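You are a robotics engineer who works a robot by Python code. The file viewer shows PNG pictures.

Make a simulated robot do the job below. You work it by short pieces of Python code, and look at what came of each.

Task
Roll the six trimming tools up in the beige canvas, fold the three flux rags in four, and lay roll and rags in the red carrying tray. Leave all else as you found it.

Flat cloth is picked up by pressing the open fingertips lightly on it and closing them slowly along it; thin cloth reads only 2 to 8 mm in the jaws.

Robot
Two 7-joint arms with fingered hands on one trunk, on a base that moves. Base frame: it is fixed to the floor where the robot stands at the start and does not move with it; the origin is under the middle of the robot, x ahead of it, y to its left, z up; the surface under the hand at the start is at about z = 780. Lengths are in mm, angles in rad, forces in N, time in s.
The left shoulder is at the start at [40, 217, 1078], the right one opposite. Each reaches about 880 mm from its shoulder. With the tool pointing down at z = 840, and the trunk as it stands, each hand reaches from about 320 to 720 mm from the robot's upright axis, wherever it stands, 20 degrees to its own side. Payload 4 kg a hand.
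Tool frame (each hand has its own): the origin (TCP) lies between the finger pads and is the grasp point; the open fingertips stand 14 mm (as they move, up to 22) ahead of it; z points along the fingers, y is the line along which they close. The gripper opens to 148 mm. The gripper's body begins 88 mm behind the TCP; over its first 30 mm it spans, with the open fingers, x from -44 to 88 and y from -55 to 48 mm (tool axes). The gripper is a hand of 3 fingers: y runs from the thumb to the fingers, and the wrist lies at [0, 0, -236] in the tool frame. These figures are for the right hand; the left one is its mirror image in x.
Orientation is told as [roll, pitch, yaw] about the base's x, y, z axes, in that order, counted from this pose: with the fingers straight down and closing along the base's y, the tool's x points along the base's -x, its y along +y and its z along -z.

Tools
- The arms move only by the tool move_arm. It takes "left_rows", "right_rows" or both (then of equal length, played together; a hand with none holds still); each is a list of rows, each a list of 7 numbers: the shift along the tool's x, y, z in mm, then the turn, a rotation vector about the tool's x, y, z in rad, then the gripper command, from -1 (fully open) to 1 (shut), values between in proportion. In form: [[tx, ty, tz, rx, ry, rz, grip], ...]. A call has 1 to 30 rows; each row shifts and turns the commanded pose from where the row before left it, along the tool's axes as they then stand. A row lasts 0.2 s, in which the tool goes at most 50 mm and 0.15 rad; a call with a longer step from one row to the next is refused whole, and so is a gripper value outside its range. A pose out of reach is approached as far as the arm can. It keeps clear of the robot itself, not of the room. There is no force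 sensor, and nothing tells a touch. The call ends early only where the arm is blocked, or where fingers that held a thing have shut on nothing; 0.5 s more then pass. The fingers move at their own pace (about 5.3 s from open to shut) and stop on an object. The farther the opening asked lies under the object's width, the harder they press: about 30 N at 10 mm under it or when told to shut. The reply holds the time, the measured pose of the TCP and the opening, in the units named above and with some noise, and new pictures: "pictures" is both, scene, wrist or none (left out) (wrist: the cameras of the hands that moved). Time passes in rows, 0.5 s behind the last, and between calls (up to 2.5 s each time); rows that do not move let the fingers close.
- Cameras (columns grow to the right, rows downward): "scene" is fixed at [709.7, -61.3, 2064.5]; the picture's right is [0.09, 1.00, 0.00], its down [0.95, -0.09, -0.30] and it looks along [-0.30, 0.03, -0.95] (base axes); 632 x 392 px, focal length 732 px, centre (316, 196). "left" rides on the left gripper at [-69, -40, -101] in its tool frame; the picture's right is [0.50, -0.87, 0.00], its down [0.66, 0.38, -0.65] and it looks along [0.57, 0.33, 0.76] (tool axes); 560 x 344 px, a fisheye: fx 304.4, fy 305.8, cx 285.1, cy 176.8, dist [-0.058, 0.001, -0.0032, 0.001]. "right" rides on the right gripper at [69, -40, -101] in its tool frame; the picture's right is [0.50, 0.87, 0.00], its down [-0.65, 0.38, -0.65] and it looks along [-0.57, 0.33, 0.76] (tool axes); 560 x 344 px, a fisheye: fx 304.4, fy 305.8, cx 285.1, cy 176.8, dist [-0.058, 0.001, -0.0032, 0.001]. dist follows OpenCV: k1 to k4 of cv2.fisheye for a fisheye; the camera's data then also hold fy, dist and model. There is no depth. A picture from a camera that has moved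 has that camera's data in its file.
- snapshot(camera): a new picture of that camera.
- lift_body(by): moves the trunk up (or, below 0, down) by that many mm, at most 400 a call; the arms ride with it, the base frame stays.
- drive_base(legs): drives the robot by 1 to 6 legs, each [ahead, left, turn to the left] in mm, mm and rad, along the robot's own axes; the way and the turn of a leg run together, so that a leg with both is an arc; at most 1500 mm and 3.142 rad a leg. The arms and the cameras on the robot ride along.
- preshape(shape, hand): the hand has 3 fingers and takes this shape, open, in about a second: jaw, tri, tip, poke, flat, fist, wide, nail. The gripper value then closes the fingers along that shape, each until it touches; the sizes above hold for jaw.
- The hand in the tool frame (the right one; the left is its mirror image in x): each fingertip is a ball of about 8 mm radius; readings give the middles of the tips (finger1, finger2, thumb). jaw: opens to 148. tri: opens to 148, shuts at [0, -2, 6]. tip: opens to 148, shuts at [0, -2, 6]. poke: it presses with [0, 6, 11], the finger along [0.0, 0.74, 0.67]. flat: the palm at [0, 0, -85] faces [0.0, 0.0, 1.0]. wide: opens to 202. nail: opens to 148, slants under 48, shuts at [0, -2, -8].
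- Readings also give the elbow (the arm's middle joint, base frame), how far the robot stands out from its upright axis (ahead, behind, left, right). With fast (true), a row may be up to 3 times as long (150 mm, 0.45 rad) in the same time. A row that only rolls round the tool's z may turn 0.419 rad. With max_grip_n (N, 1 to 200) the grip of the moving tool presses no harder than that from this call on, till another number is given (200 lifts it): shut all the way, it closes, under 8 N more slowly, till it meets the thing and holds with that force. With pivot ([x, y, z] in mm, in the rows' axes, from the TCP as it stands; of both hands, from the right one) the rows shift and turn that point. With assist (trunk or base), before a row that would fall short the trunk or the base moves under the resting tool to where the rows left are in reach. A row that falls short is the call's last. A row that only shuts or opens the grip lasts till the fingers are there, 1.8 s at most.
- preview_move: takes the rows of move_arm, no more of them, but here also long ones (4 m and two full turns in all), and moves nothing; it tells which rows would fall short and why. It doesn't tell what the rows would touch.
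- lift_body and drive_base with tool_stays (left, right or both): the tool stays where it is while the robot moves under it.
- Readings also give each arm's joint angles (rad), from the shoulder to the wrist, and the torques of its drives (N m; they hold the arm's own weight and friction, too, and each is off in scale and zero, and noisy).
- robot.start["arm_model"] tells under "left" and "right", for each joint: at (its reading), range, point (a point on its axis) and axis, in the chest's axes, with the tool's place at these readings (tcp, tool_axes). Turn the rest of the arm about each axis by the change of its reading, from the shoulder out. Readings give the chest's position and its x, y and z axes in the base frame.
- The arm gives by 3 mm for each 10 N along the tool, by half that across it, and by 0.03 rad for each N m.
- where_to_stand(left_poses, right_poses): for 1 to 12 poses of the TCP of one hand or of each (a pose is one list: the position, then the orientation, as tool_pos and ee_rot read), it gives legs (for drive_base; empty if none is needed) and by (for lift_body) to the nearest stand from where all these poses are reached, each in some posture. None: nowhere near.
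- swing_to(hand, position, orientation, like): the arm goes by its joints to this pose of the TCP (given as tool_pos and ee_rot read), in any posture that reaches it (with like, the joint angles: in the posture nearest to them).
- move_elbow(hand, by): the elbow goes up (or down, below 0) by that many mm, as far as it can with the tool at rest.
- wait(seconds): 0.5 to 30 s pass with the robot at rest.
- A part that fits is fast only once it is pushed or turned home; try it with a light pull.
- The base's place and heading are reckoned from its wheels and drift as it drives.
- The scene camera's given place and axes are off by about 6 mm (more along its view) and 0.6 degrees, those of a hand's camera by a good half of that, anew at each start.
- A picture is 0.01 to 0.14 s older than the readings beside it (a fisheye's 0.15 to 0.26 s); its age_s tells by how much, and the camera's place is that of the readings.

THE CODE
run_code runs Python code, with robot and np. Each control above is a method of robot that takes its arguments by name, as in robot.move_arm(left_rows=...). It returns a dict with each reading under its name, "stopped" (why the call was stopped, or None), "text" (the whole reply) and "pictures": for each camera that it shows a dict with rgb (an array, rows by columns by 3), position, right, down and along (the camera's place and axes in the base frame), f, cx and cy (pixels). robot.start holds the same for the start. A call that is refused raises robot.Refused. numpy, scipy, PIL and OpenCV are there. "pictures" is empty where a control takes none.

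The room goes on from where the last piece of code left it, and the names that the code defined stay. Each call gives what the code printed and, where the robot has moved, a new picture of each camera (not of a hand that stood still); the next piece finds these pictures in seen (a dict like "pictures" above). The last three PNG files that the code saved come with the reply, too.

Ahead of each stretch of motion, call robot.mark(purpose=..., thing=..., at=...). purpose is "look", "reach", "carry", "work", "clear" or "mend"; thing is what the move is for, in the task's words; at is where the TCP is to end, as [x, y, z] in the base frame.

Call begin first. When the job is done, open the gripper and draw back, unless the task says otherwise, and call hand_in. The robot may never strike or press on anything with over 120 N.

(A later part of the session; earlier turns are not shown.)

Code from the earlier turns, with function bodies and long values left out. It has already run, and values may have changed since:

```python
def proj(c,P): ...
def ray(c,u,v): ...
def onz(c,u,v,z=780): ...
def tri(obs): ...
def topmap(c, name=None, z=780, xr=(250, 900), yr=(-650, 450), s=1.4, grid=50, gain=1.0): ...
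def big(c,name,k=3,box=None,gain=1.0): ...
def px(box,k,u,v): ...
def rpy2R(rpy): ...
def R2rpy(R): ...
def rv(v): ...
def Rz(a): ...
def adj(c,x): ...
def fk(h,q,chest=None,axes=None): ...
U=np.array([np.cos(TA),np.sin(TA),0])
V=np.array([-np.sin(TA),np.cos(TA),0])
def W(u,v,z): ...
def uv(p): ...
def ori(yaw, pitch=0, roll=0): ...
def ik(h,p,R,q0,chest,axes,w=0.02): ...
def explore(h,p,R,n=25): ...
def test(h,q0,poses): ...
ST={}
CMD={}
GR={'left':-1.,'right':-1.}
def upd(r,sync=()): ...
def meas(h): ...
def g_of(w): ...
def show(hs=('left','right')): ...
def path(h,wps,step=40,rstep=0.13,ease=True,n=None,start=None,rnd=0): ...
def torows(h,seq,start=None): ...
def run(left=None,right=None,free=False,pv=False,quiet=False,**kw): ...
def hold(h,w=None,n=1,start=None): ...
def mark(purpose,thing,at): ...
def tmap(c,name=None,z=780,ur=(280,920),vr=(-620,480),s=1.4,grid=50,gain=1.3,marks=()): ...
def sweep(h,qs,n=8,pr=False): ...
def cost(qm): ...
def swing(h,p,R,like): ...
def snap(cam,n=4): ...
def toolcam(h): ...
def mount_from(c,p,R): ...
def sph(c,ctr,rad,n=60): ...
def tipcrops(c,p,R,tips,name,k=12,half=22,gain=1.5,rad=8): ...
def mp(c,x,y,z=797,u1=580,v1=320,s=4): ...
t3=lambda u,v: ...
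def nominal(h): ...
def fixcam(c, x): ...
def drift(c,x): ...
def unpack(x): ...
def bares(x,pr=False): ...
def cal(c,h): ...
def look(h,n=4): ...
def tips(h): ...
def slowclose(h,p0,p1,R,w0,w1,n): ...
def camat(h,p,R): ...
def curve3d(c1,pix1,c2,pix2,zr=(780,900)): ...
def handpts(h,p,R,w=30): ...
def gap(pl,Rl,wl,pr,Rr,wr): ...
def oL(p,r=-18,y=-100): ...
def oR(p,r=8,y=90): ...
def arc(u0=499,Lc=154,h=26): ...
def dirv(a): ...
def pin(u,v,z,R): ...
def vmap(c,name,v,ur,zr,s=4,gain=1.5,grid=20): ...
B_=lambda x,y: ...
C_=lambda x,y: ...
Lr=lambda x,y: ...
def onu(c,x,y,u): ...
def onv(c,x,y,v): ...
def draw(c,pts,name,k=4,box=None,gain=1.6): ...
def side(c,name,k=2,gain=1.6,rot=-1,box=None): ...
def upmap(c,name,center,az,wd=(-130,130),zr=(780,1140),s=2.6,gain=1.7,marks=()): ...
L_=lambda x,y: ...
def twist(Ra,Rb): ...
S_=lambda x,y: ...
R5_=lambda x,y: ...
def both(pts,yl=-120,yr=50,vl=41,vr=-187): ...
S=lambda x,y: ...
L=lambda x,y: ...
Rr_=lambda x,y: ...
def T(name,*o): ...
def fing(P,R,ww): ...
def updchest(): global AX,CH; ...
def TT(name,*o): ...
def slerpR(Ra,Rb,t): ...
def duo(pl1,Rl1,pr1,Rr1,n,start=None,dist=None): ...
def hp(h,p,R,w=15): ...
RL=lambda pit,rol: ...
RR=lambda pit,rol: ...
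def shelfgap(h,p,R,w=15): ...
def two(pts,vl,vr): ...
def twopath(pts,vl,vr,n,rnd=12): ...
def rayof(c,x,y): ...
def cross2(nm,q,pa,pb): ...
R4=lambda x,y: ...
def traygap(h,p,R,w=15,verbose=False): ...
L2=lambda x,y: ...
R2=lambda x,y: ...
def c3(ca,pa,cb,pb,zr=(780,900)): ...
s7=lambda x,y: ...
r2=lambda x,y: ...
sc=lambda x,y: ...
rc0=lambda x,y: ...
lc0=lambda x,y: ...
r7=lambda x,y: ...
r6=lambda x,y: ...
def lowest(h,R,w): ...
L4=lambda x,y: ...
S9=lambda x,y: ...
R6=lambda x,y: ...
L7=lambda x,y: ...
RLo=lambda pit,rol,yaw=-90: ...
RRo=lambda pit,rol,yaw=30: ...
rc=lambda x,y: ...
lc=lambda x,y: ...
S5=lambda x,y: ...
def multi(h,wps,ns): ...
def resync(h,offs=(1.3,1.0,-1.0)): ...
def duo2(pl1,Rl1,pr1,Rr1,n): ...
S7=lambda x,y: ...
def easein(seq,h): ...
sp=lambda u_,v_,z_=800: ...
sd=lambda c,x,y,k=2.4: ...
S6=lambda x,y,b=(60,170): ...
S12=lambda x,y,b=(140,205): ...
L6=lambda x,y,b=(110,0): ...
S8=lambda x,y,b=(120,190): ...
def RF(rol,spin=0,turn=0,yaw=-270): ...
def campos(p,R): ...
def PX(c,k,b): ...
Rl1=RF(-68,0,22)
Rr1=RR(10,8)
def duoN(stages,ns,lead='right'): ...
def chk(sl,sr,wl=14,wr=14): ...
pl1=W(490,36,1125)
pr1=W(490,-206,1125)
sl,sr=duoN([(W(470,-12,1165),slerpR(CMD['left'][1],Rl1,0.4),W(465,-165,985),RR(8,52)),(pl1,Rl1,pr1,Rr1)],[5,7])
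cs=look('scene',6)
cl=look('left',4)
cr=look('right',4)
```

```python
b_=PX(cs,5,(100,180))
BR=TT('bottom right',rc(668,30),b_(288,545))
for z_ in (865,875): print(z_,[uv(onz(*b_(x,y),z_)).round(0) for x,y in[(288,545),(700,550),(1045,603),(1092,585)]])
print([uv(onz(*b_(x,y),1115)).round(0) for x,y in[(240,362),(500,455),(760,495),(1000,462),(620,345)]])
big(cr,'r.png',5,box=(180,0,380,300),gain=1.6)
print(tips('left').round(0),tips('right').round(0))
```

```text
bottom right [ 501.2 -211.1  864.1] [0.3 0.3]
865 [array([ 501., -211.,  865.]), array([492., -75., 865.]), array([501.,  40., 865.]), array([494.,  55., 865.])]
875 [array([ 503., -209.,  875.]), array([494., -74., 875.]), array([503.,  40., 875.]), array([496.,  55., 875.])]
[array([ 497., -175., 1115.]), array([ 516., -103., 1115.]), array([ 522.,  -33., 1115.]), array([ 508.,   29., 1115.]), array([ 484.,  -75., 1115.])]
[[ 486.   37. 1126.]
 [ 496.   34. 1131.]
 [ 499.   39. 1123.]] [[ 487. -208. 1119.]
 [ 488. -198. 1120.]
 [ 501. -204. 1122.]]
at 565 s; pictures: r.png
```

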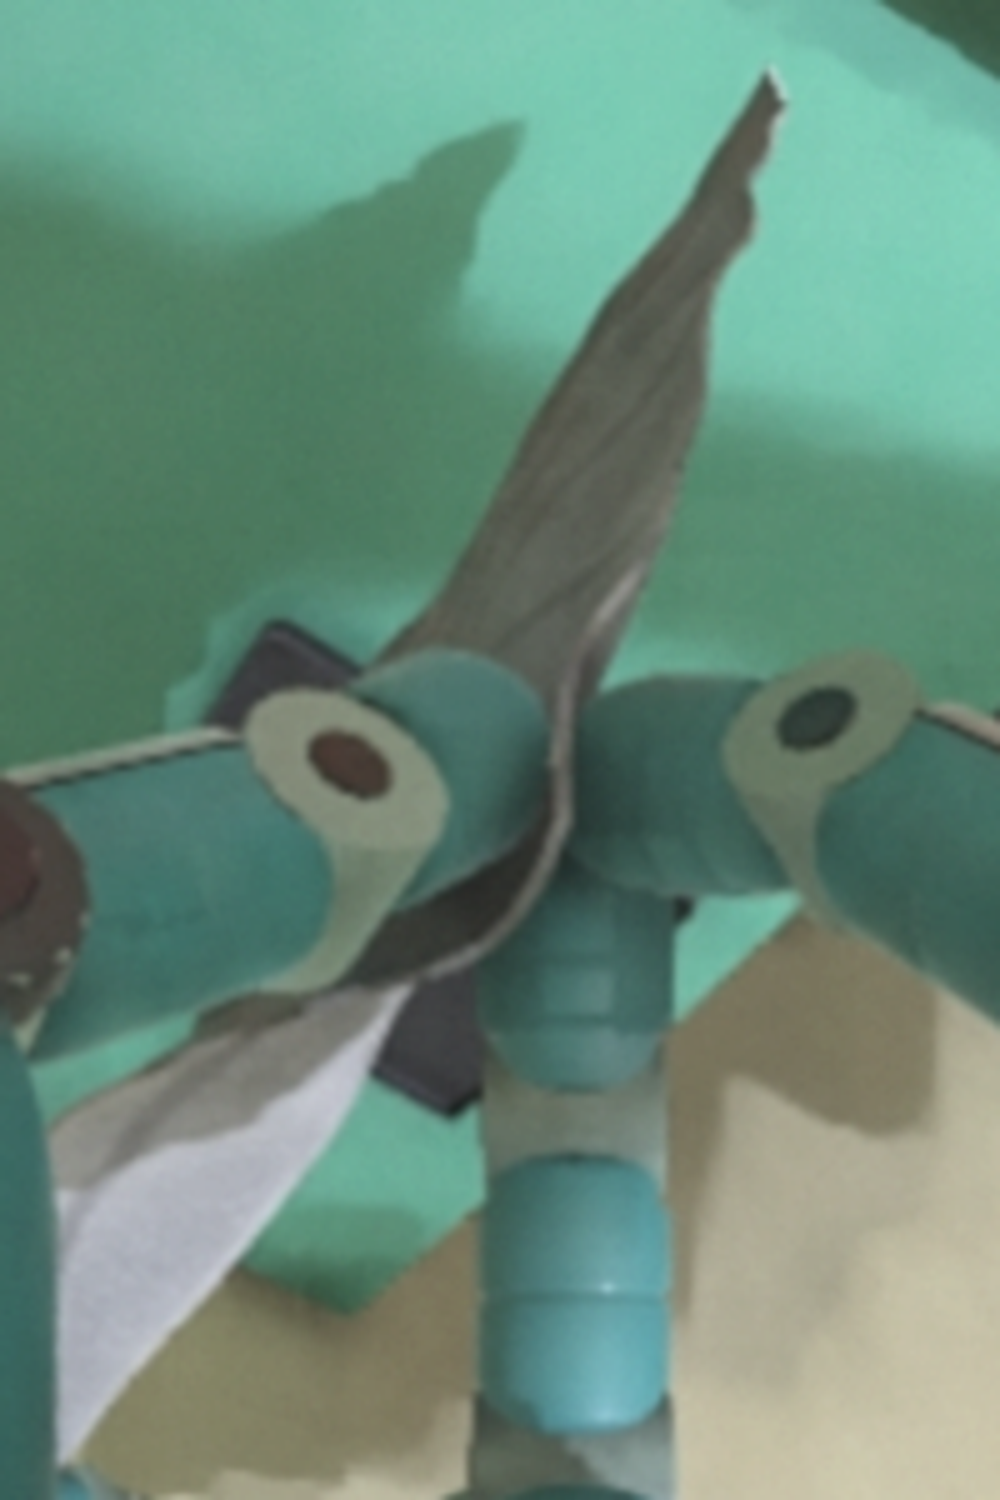

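```python
vl,vr=36,-211
F1=[('pre',545,1056,RF(-72,5,20),RR(16,6)),('touch',549,1036,RF(-72,8,20),RR(18,6)),('b1',520,1005,RF(-72,15,20),RR(20,6)),('b2',470,955,RF(-70,15,20),RR(16,6)),('b3',425,910,RF(-68,8,20),RR(8,6)),('turn',402,884,RF(-66,0,20),RR(2,6)),
    ('r1',452,881,RF(-64,-20,18),RR(-6,6)),('r2',508,851,RF(-62,-45,14),RR(-12,6)),('end',541,822,RF(-60,-65,10),RR(-14,6))]
test('left',ST['left_joint angles'],[(n,W(u_,vl,z_),Rl) for n,u_,z_,Rl,Rr in F1])
def blackgap(h,p,R,w=14):
    P_,r_=handpts(h,p,R,w); P_=np.array(P_); r_=np.array(r_,float); u_=P_@U; v_=P_@V
    du=np.maximum(np.maximum(340-u_,u_-540),0); dv=np.maximum(np.maximum(72-v_,v_-275),0); dz=np.maximum(P_[:,2]-792,0)
    return round(float((np.sqrt(du**2+dv**2+dz**2)-r_).min()))
for n,u_,z_,Rl,Rr in F1: print(n,campos(W(u_,vl,z_),Rl),round(z_+lowest('left',Rl,14)),round(z_+lowest('left',Rl,34)),blackgap('left',W(u_,vl,z_),Rl),shelfgap('left',W(u_,vl,z_),Rl),shelfgap('right',W(u_,vr,z_),Rr),traygap('right',W(u_,vr,z_),Rr))
```

```text
pre                    [ 0.91  0.79 -0.15  1.6   2.43 -1.76 -1.75] err 0.0 0.0 elbow [264. 261. 939.] wrist [ 468.  247. 1129.]
touch                  [ 0.86  0.76 -0.12  1.59  2.41 -1.77 -1.83] err 0.0 0.0 elbow [262. 255. 925.] wrist [ 472.  247. 1109.]
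b1                     [ 0.7   0.76 -0.01  1.72  2.4  -1.77 -1.95] err 0.0 0.0 elbow [234. 257. 893.] wrist [ 443.  247. 1078.]
b2                     [ 0.45  0.77  0.12  1.9   2.38 -1.75 -1.97] err 0.0 0.0 elbow [180. 264. 857.] wrist [ 394.  244. 1036.]
b3                     [ 0.23  0.78  0.22  2.03  2.36 -1.71 -1.9 ] err 0.0 0.0 elbow [125. 268. 835.] wrist [350. 241. 998.]
turn                   [ 0.1   0.79  0.26  2.09  2.33 -1.67 -1.81] err 0.0 0.0 elbow [ 95. 271. 830.] wrist [328. 238. 980.]
r1                     [ 0.31  0.84  0.04  1.91  2.32 -1.65 -1.54] err 0.0 0.0 elbow [143. 278. 853.] wrist [387. 238. 984.]
r2                     [ 0.53  0.8  -0.2   1.61  2.34 -1.71 -1.27] err 0.0 0.0 elbow [196. 263. 868.] wrist [458. 238. 962.]
end                    [ 0.67  0.75 -0.36  1.37  2.37 -1.77 -1.06] err 0.0 0.0 elbow [233. 248. 881.] wrist [506. 237. 940.]
pre [ 548.  161. 1025.] 1007 1007 216 86 40 (213, 1038)
touch [ 556.  161. 1008.] 990 990 199 91 48 (193, 1018)
b1 [534. 162. 983.] 963 959 171 131 93 (163, 986)
b2 [484. 163. 937.] 915 911 123 195 143 (116, 937)
b3 [431. 163. 890.] 872 869 80 252 158 (76, 893)
turn [398. 163. 862.] 845 845 53 281 161 (56, 867)
r1 [427. 159. 855.] 837 837 45 232 84 (54, 864)
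r2 [458. 153. 830.] 813 813 21 200 46 (35, 833)
end [475. 146. 816.] 794 790 6 195 64 (16, 803)
at 565 s; pictures: none, as the robot has not moved
```

```python
sl,sr=duo(W(545,vl,1054),F1[0][3],W(545,vr,1058),F1[0][4],8)
chk(sl,sr)
mark('work','grey flux rag',W(541,vr,816))
run(left=sl,right=sr)
print(ST['left_fingertips'],ST['right_fingertips'])
cs=look('scene',6); cl=look('left',4); cr=look('right',4)
big(cr,'r.png',2,gain=1.6); big(cl,'l.png',2,gain=1.5); big(cs,'s.png',5,box=(100,200,360,370),gain=1.6)
```

```text
dist [236, 237, 238, 239, 239, 240, 241, 241]
gap 178.5 shelf 81 39 tray 355 215 low 1005 1040
left 8 max step 14.4 0.02
right 8 max step 13.9 0.018
every row is in reach

left uvz [ 546.3   38.3 1052.2] meas-cmd [ 1.3  2.3 -1.8] drot [-0.005  0.002  0.001] w 9.7 q [ 0.89  0.79 -0.12  1.62  2.44 -1.77 -1.74] elbow [261. 259. 936.]
right uvz [ 546.2 -209.1 1056. ] meas-cmd [ 1.2  1.9 -2. ] drot [ 0.005 -0.003  0.005] w 14.2 q [ 2.15  0.23 -1.78  1.47 -1.72  1.62  0.73] elbow [ 347. -483. 1270.]
t 567.2 stopped None chest [   4. -211. 1077.]
[[2.0, 5.3, -0.6], [9.1, -2.8, 3.1], [-0.4, -7.8, 3.2]] [[4.3, 4.2, 1.8], [-5.8, 3.7, 2.1], [-0.4, -9.9, 2.2]]
at 568 s; pictures: scene, right, left, r.png, l.png, s.png
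```

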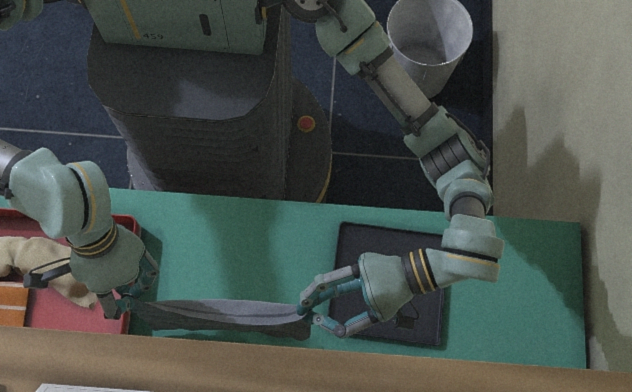

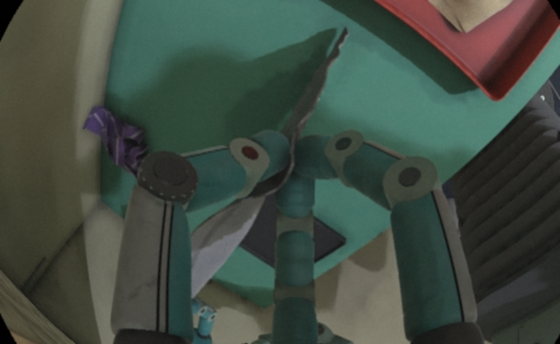

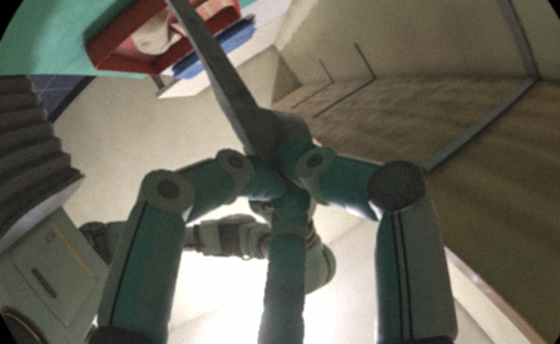

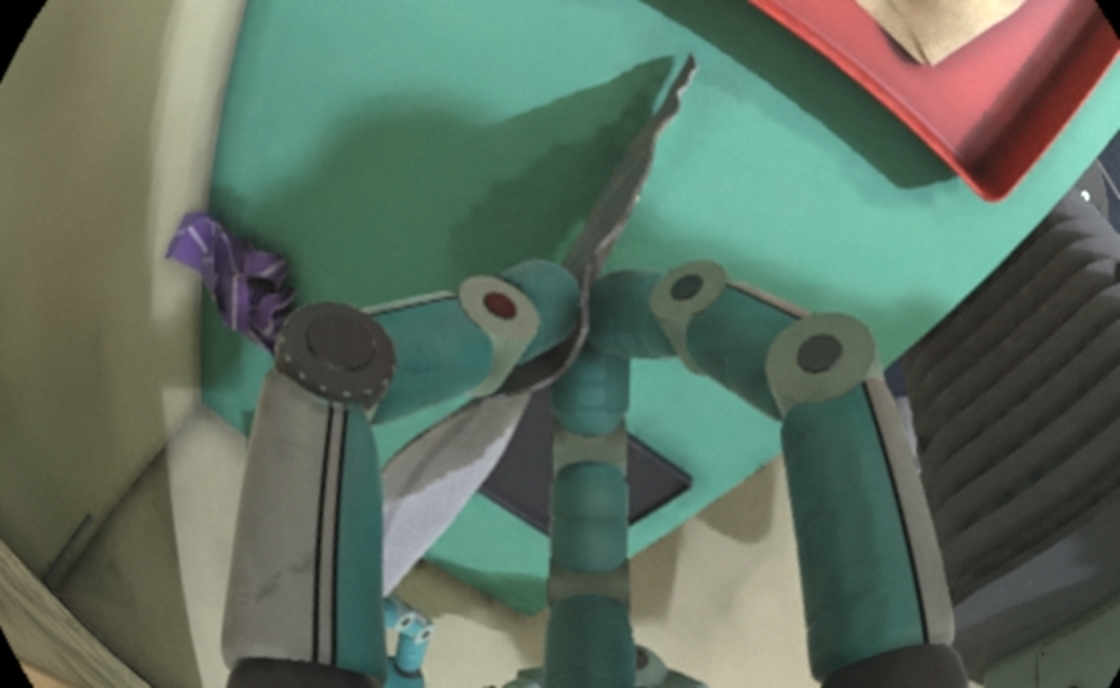

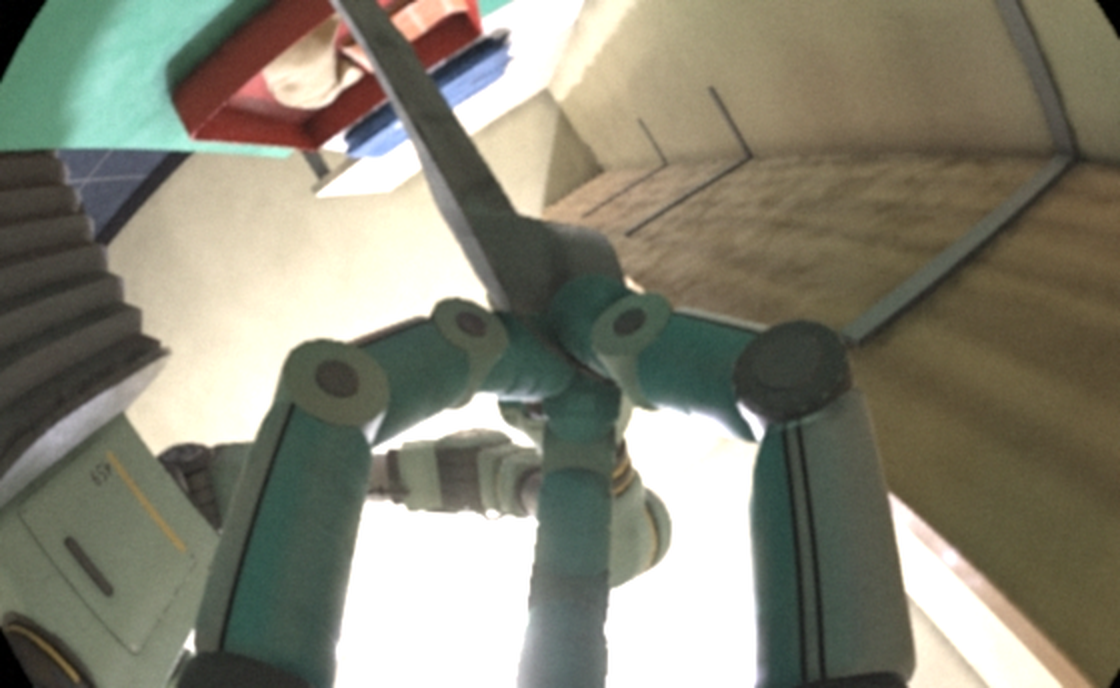

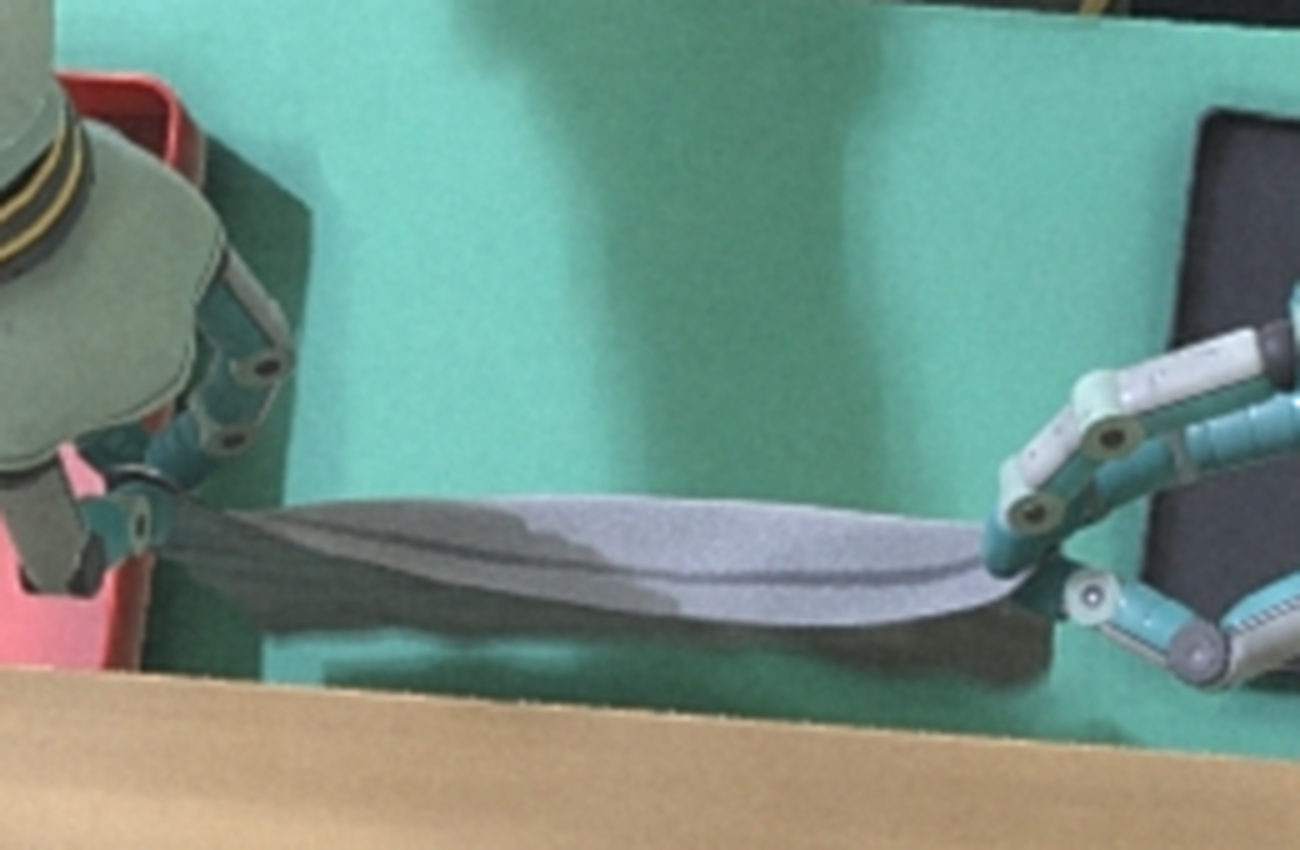

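```python
vl,vr=37.5,-213.5
wl=[(W(u_,vl,z_-3),Rl) for n,u_,z_,Rl,Rr in F1[1:6]]; wr=[(W(u_,vr,z_+2),Rr) for n,u_,z_,Rl,Rr in F1[1:6]]
ns=[2,3,3,3,2]
sl=multi('left',wl,ns); sr=multi('right',wr,ns)
chk(sl,sr)
run(left=sl,right=sr)
print(ST['left_fingertips'],ST['right_fingertips'])
cs=look('scene',6); cl=look('left',4); cr=look('right',4)
big(cr,'r.png',2,gain=1.6); big(cl,'l.png',2,gain=1.5); tmap(cs,'s.png',z=783,ur=(320,600),vr=(-300,120),s=2.8,grid=20,gain=1.6)
```

```text
dist [243, 245, 245, 245, 245, 245, 245, 245, 245, 245, 245, 245, 245]
gap 184.1 shelf 90 42 tray 291 56 low 842 869
left 13 max step 23.6 0.072
right 13 max step 23.6 0.052
every row is in reach

left uvz [404.2  39.2 879.7] meas-cmd [ 2.2  1.7 -1.3] drot [-0.01   0.002 -0.004] w 9.5 q [ 0.09  0.79  0.27  2.07  2.35 -1.68 -1.84] elbow [ 92. 269. 830.]
right uvz [ 403.7 -211.3  883.5] meas-cmd [ 1.7  2.2 -2.5] drot [ 0.003 -0.001  0.001] w 14.2 q [ 1.89  0.3  -1.81  2.01 -1.81  1.44  1.24] elbow [ 380. -510. 1183.]
t 571.2 stopped None chest [   3. -211. 1076.]
[[3.2, 5.3, -1.3], [9.1, -2.8, 3.1], [0.0, -7.2, 3.0]] [[4.3, 4.2, 1.8], [-5.8, 3.7, 2.1], [-0.4, -9.9, 2.2]]
at 572 s; pictures: scene, right, left, r.png, l.png, s.png
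```

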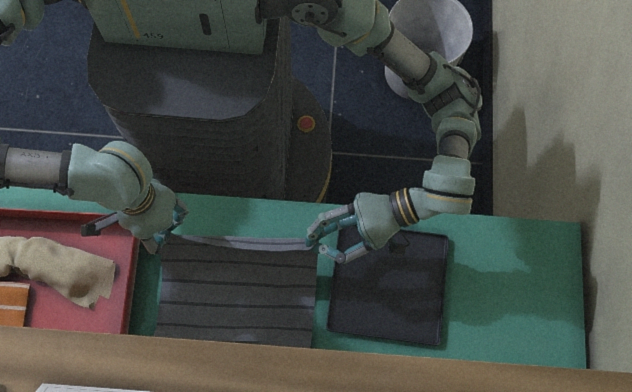

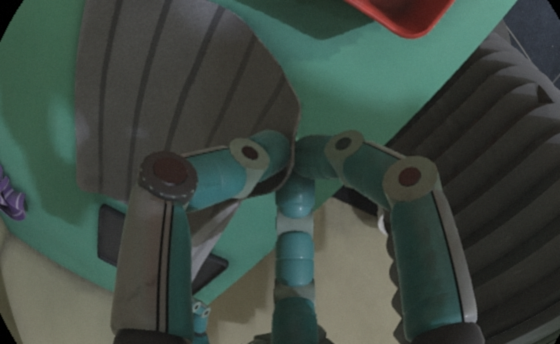

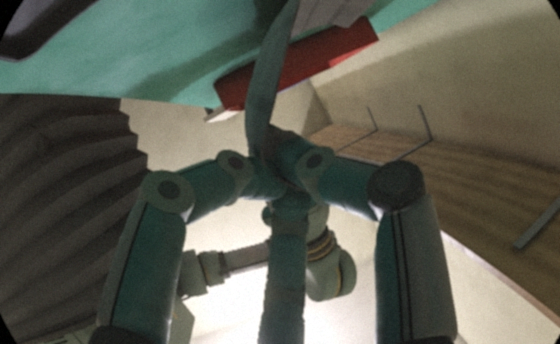

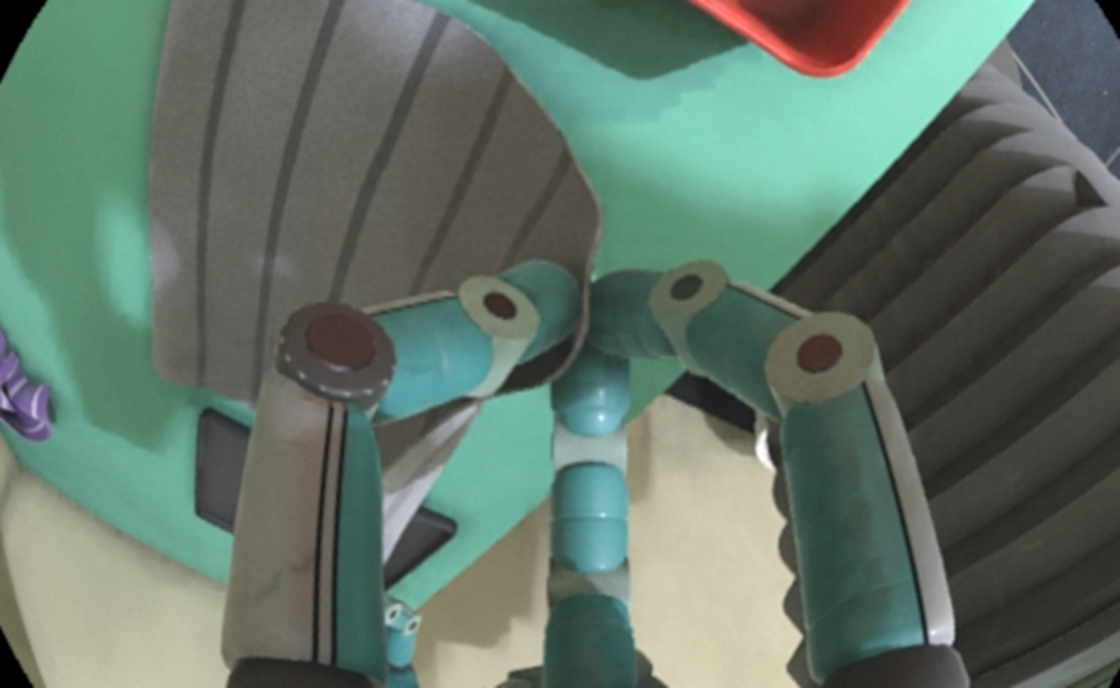

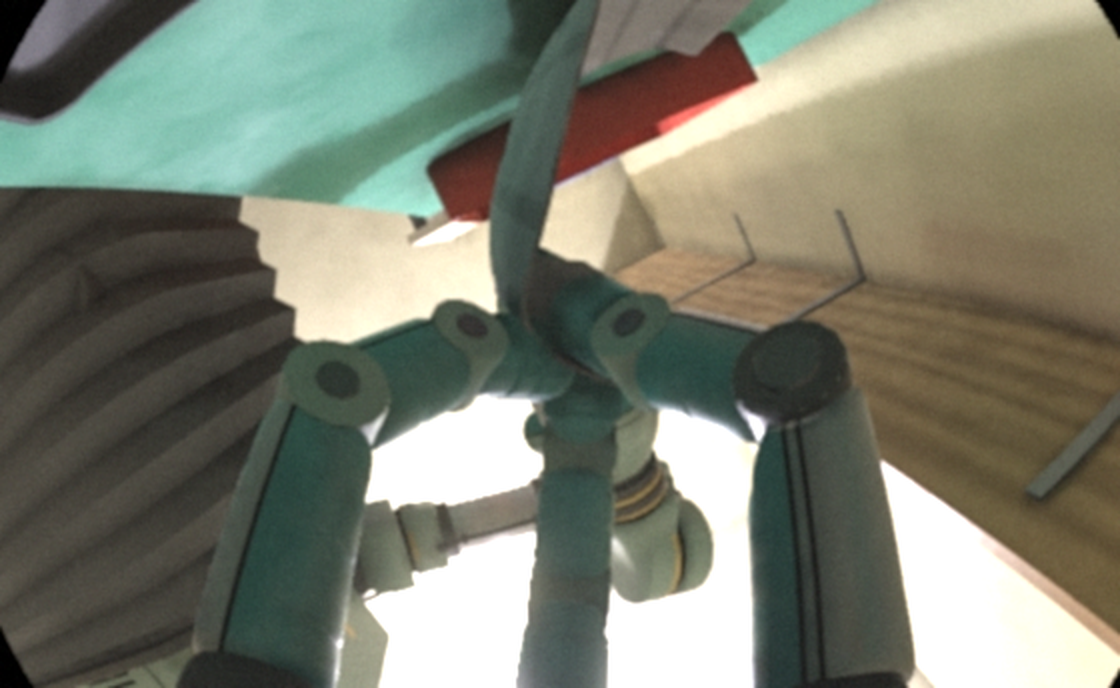

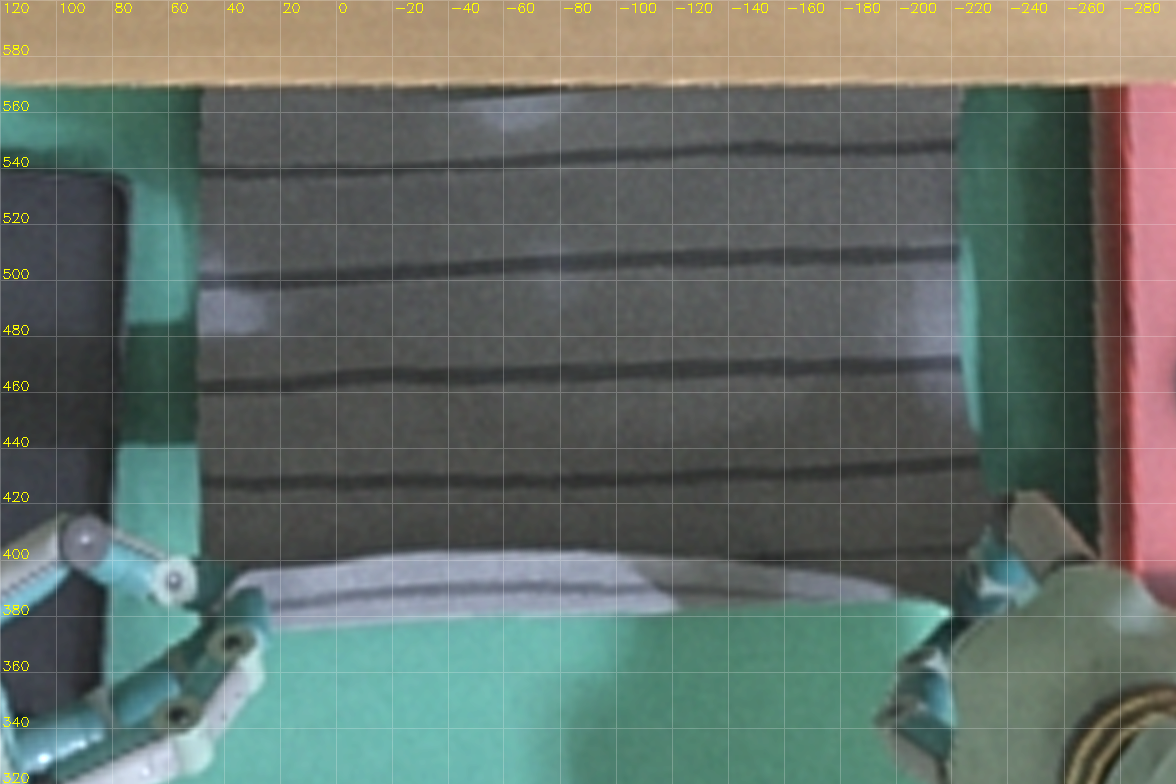

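```python
print([uv(onz(*rc(x,y),783)).round(0) for x,y in[(172,3),(153,100),(150,250),(153,360),(165,383)]])
print([uv(onz(*rc(x,y),783)).round(0) for x,y in[(240,3),(203,250),(202,385)]])
tmap(cr,'a.png',z=783,ur=(400,640),vr=(-300,120),s=2.8,grid=20,gain=1.6)
```

```text
[array([ 586., -189.,  783.]), array([ 587., -142.,  783.]), array([581., -51., 783.]), array([580.,  48., 783.]), array([571.,  68., 783.])]
[array([ 552., -199.,  783.]), array([545., -70., 783.]), array([540.,  47., 783.])]
at 572 s; pictures: a.png
```

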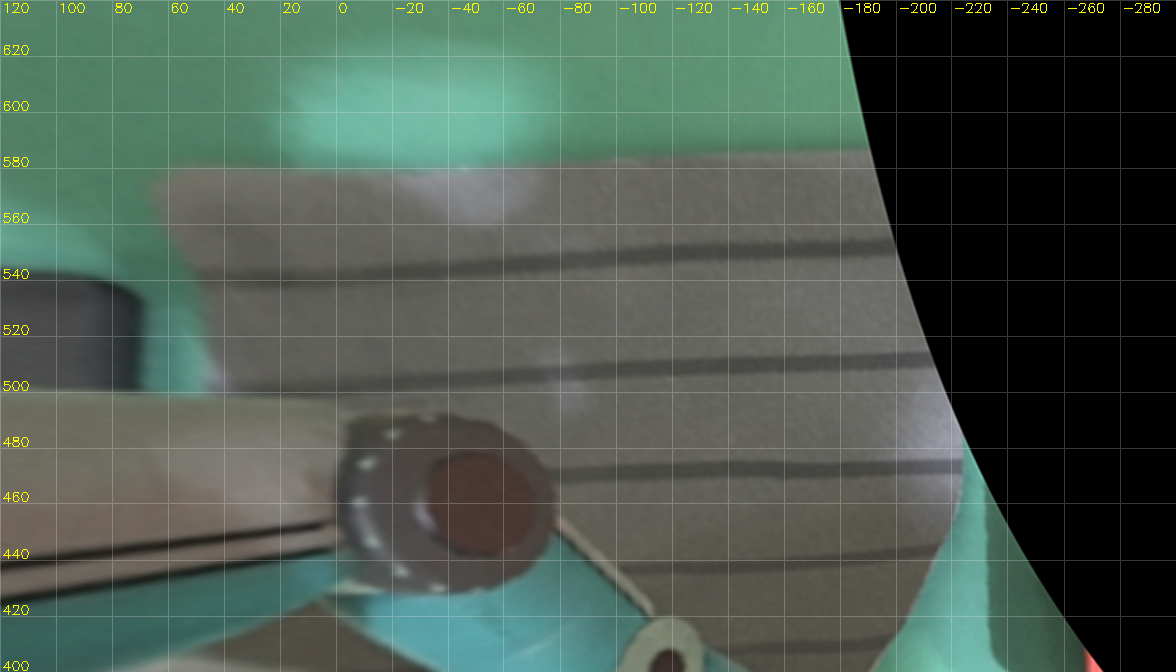

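```python
wl=[(W(455,vl,888),RF(-64,-20,18)),(W(518,36,864),RF(-60,-45,14)),(W(561,34,826),RF(-53,-62,8))]
wr=[(W(460,vr,891),RR(0,6)),(W(527,vr,864),RR(-2,6)),(W(572,-214,818),RR(-8,6))]
ns=[3,4,4]
sl=multi('left',wl,ns); sr=multi('right',wr,ns)
chk(sl,sr); print([blackgap('left',a[0],a[1]) for a in sl])
```

```text
dist [245, 245, 245, 245, 245, 244, 244, 244, 243, 243, 243]
gap 183.9 shelf 158 43 tray 278 10 low 803 801
left 11 max step 17.8 0.113
right 11 max step 19.4 0.026
every row is in reach

[49, 50, 50, 47, 44, 41, 37, 34, 31, 27, 24]
at 572 s; pictures: scene
```

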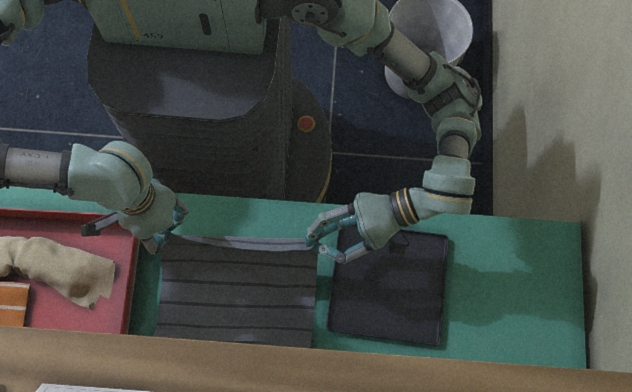

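```python
wl[-1]=(W(561,34,821),RF(-53,-62,8)); wr[-1]=(W(572,-213,816),RR(-8,5))
sl=multi('left',wl,ns); sr=multi('right',wr,ns)
mark('work','grey flux rag',wr[-1][0])
run(left=sl,right=sr)
print(ST['left_fingertips'],ST['right_fingertips'])
cs=look('scene',6); cl=look('left',4); cr=look('right',4)
big(cr,'r.png',2,gain=1.8); big(cl,'l.png',2,gain=1.6); tmap(cs,'s.png',z=790,ur=(380,600),vr=(-300,120),s=2.8,grid=20,gain=1.6)
```

```text
left uvz [562.7  35.2 819.8] meas-cmd [ 1.7  1.2 -1.2] drot [-0.007 -0.002 -0.004] w 8.5 q [ 0.82  0.76 -0.51  1.31  2.35 -1.8  -1.1 ] elbow [259. 244. 908.]
right uvz [ 574.5 -210.   813.8] meas-cmd [ 2.5  3.  -2.2] drot [ 0.003 -0.004  0.003] w 14.2 q [ 1.68  0.05 -1.93  0.98 -1.6   1.62  0.34] elbow [ 404. -422. 1106.]
t 574.4 stopped None chest [   5. -211. 1076.]
[[4.5, 5.1, -2.2], [10.1, -3.1, 2.7], [-0.3, -5.7, 3.3]] [[4.3, 4.2, 1.8], [-5.8, 3.7, 2.1], [-0.4, -9.9, 2.2]]
at 575 s; pictures: scene, right, left, r.png, l.png, s.png
```

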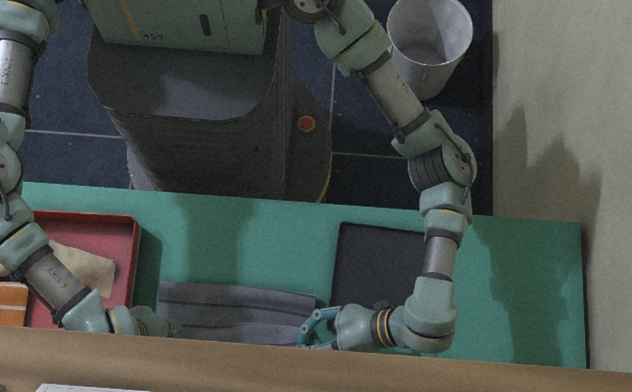

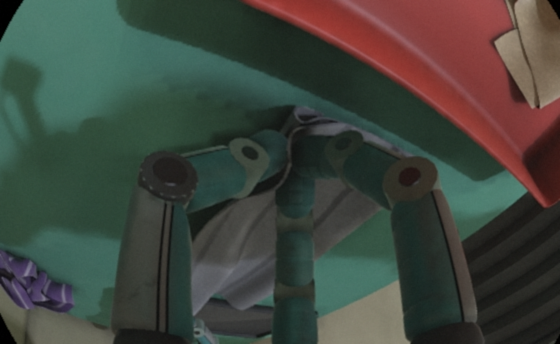

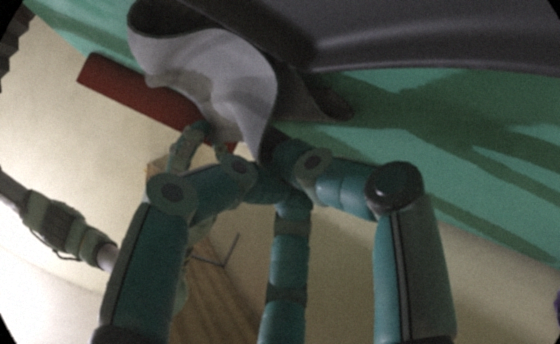

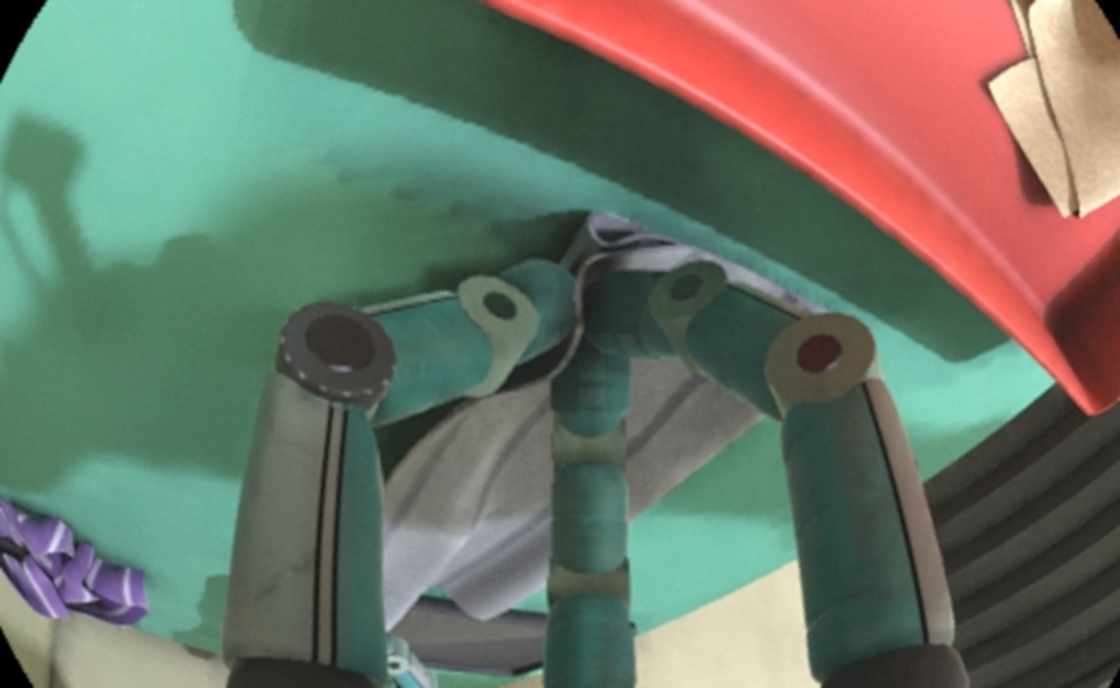

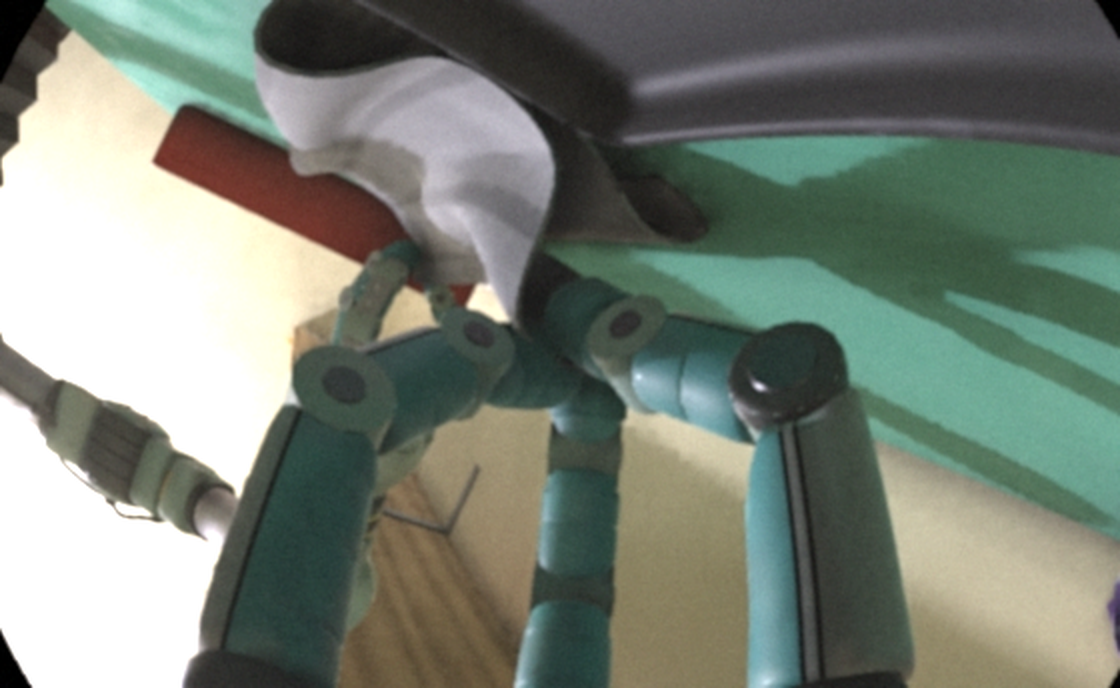

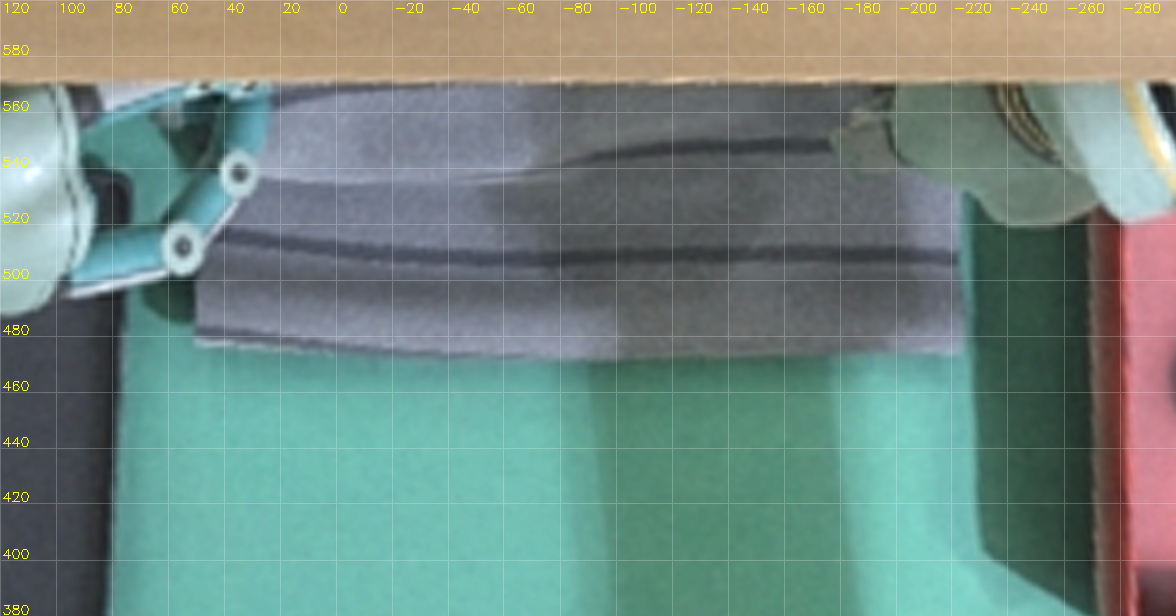

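```python
Rl_=CMD['left'][1]; Rr_=CMD['right'][1]
sl=path('left',[(W(578,33,818),Rl_)],n=2); sr=path('right',[(W(585,-212,814),Rr_)],n=2)
sl+=hold('left',32,1,start=sl[-1]); sr+=hold('right',30,1,start=sr[-1])
chk(sl,sr,32,30)
mark('clear','grey flux rag',W(585,-212,814))
run(left=sl,right=sr)
sl=path('left',[(W(580,75,838),Rl_,34),(W(560,110,890),RF(-50,-30,10),40)],n=6,rnd=0.6)
sr=path('right',[(W(592,-211,850),RR(0,6),32),(W(570,-190,895),RR(16,8),36)],n=6,rnd=0.6)
chk(sl,sr,36,34)
run(left=sl,right=sr)
cs=look('scene',6); cl=look('left',4); cr=look('right',4)
big(cr,'r.png',2,gain=1.8); big(cl,'l.png',2,gain=1.6); tmap(cs,'s.png',z=790,ur=(380,600),vr=(-300,120),s=2.8,grid=20,gain=1.6)
```

```text
dist [241, 240, 240]
gap 174.1 shelf 161 65 tray 273 7 low 788 796
left 3 max step 8.6 0.0
right 3 max step 6.6 0.0
every row is in reach

left uvz [579.6  33.8 816.5] meas-cmd [ 1.6  0.8 -1.5] drot [-0.007 -0.002 -0.002] w 32.0 q [ 0.86  0.72 -0.52  1.22  2.34 -1.82 -1.13] elbow [274. 232. 911.]
right uvz [ 588.1 -208.8  812.1] meas-cmd [ 3.1  3.2 -1.9] drot [ 0.001 -0.002  0.001] w 29.5 q [ 1.66  0.01 -1.95  0.87 -1.59  1.66  0.26] elbow [ 404. -407. 1100.]
t 576.1 stopped None chest [   5. -211. 1076.]
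dist [261, 284, 288, 291, 294, 295]
gap 193.3 shelf 94 27 tray 293 13 low 797 809
left 6 max step 29.4 0.138
right 6 max step 20.1 0.084
every row is in reach

left uvz [562.5 111.4 887.5] meas-cmd [ 2.5  1.4 -2.5] drot [-0.005  0.001 -0.001] w 39.2 q [ 0.95  0.83 -0.42  1.22  2.49 -2.09 -1.49] elbow [263. 265. 951.]
right uvz [ 571.9 -187.   892.7] meas-cmd [ 1.9  3.  -2.3] drot [ 0.003 -0.     0.005] w 34.4 q [ 1.87  0.19 -1.88  1.53 -1.88  1.32  0.98] elbow [ 389. -471. 1175.]
t 577.9 stopped None chest [   5. -211. 1076.]
at 578 s; pictures: scene, right, left, r.png, l.png, s.png
```

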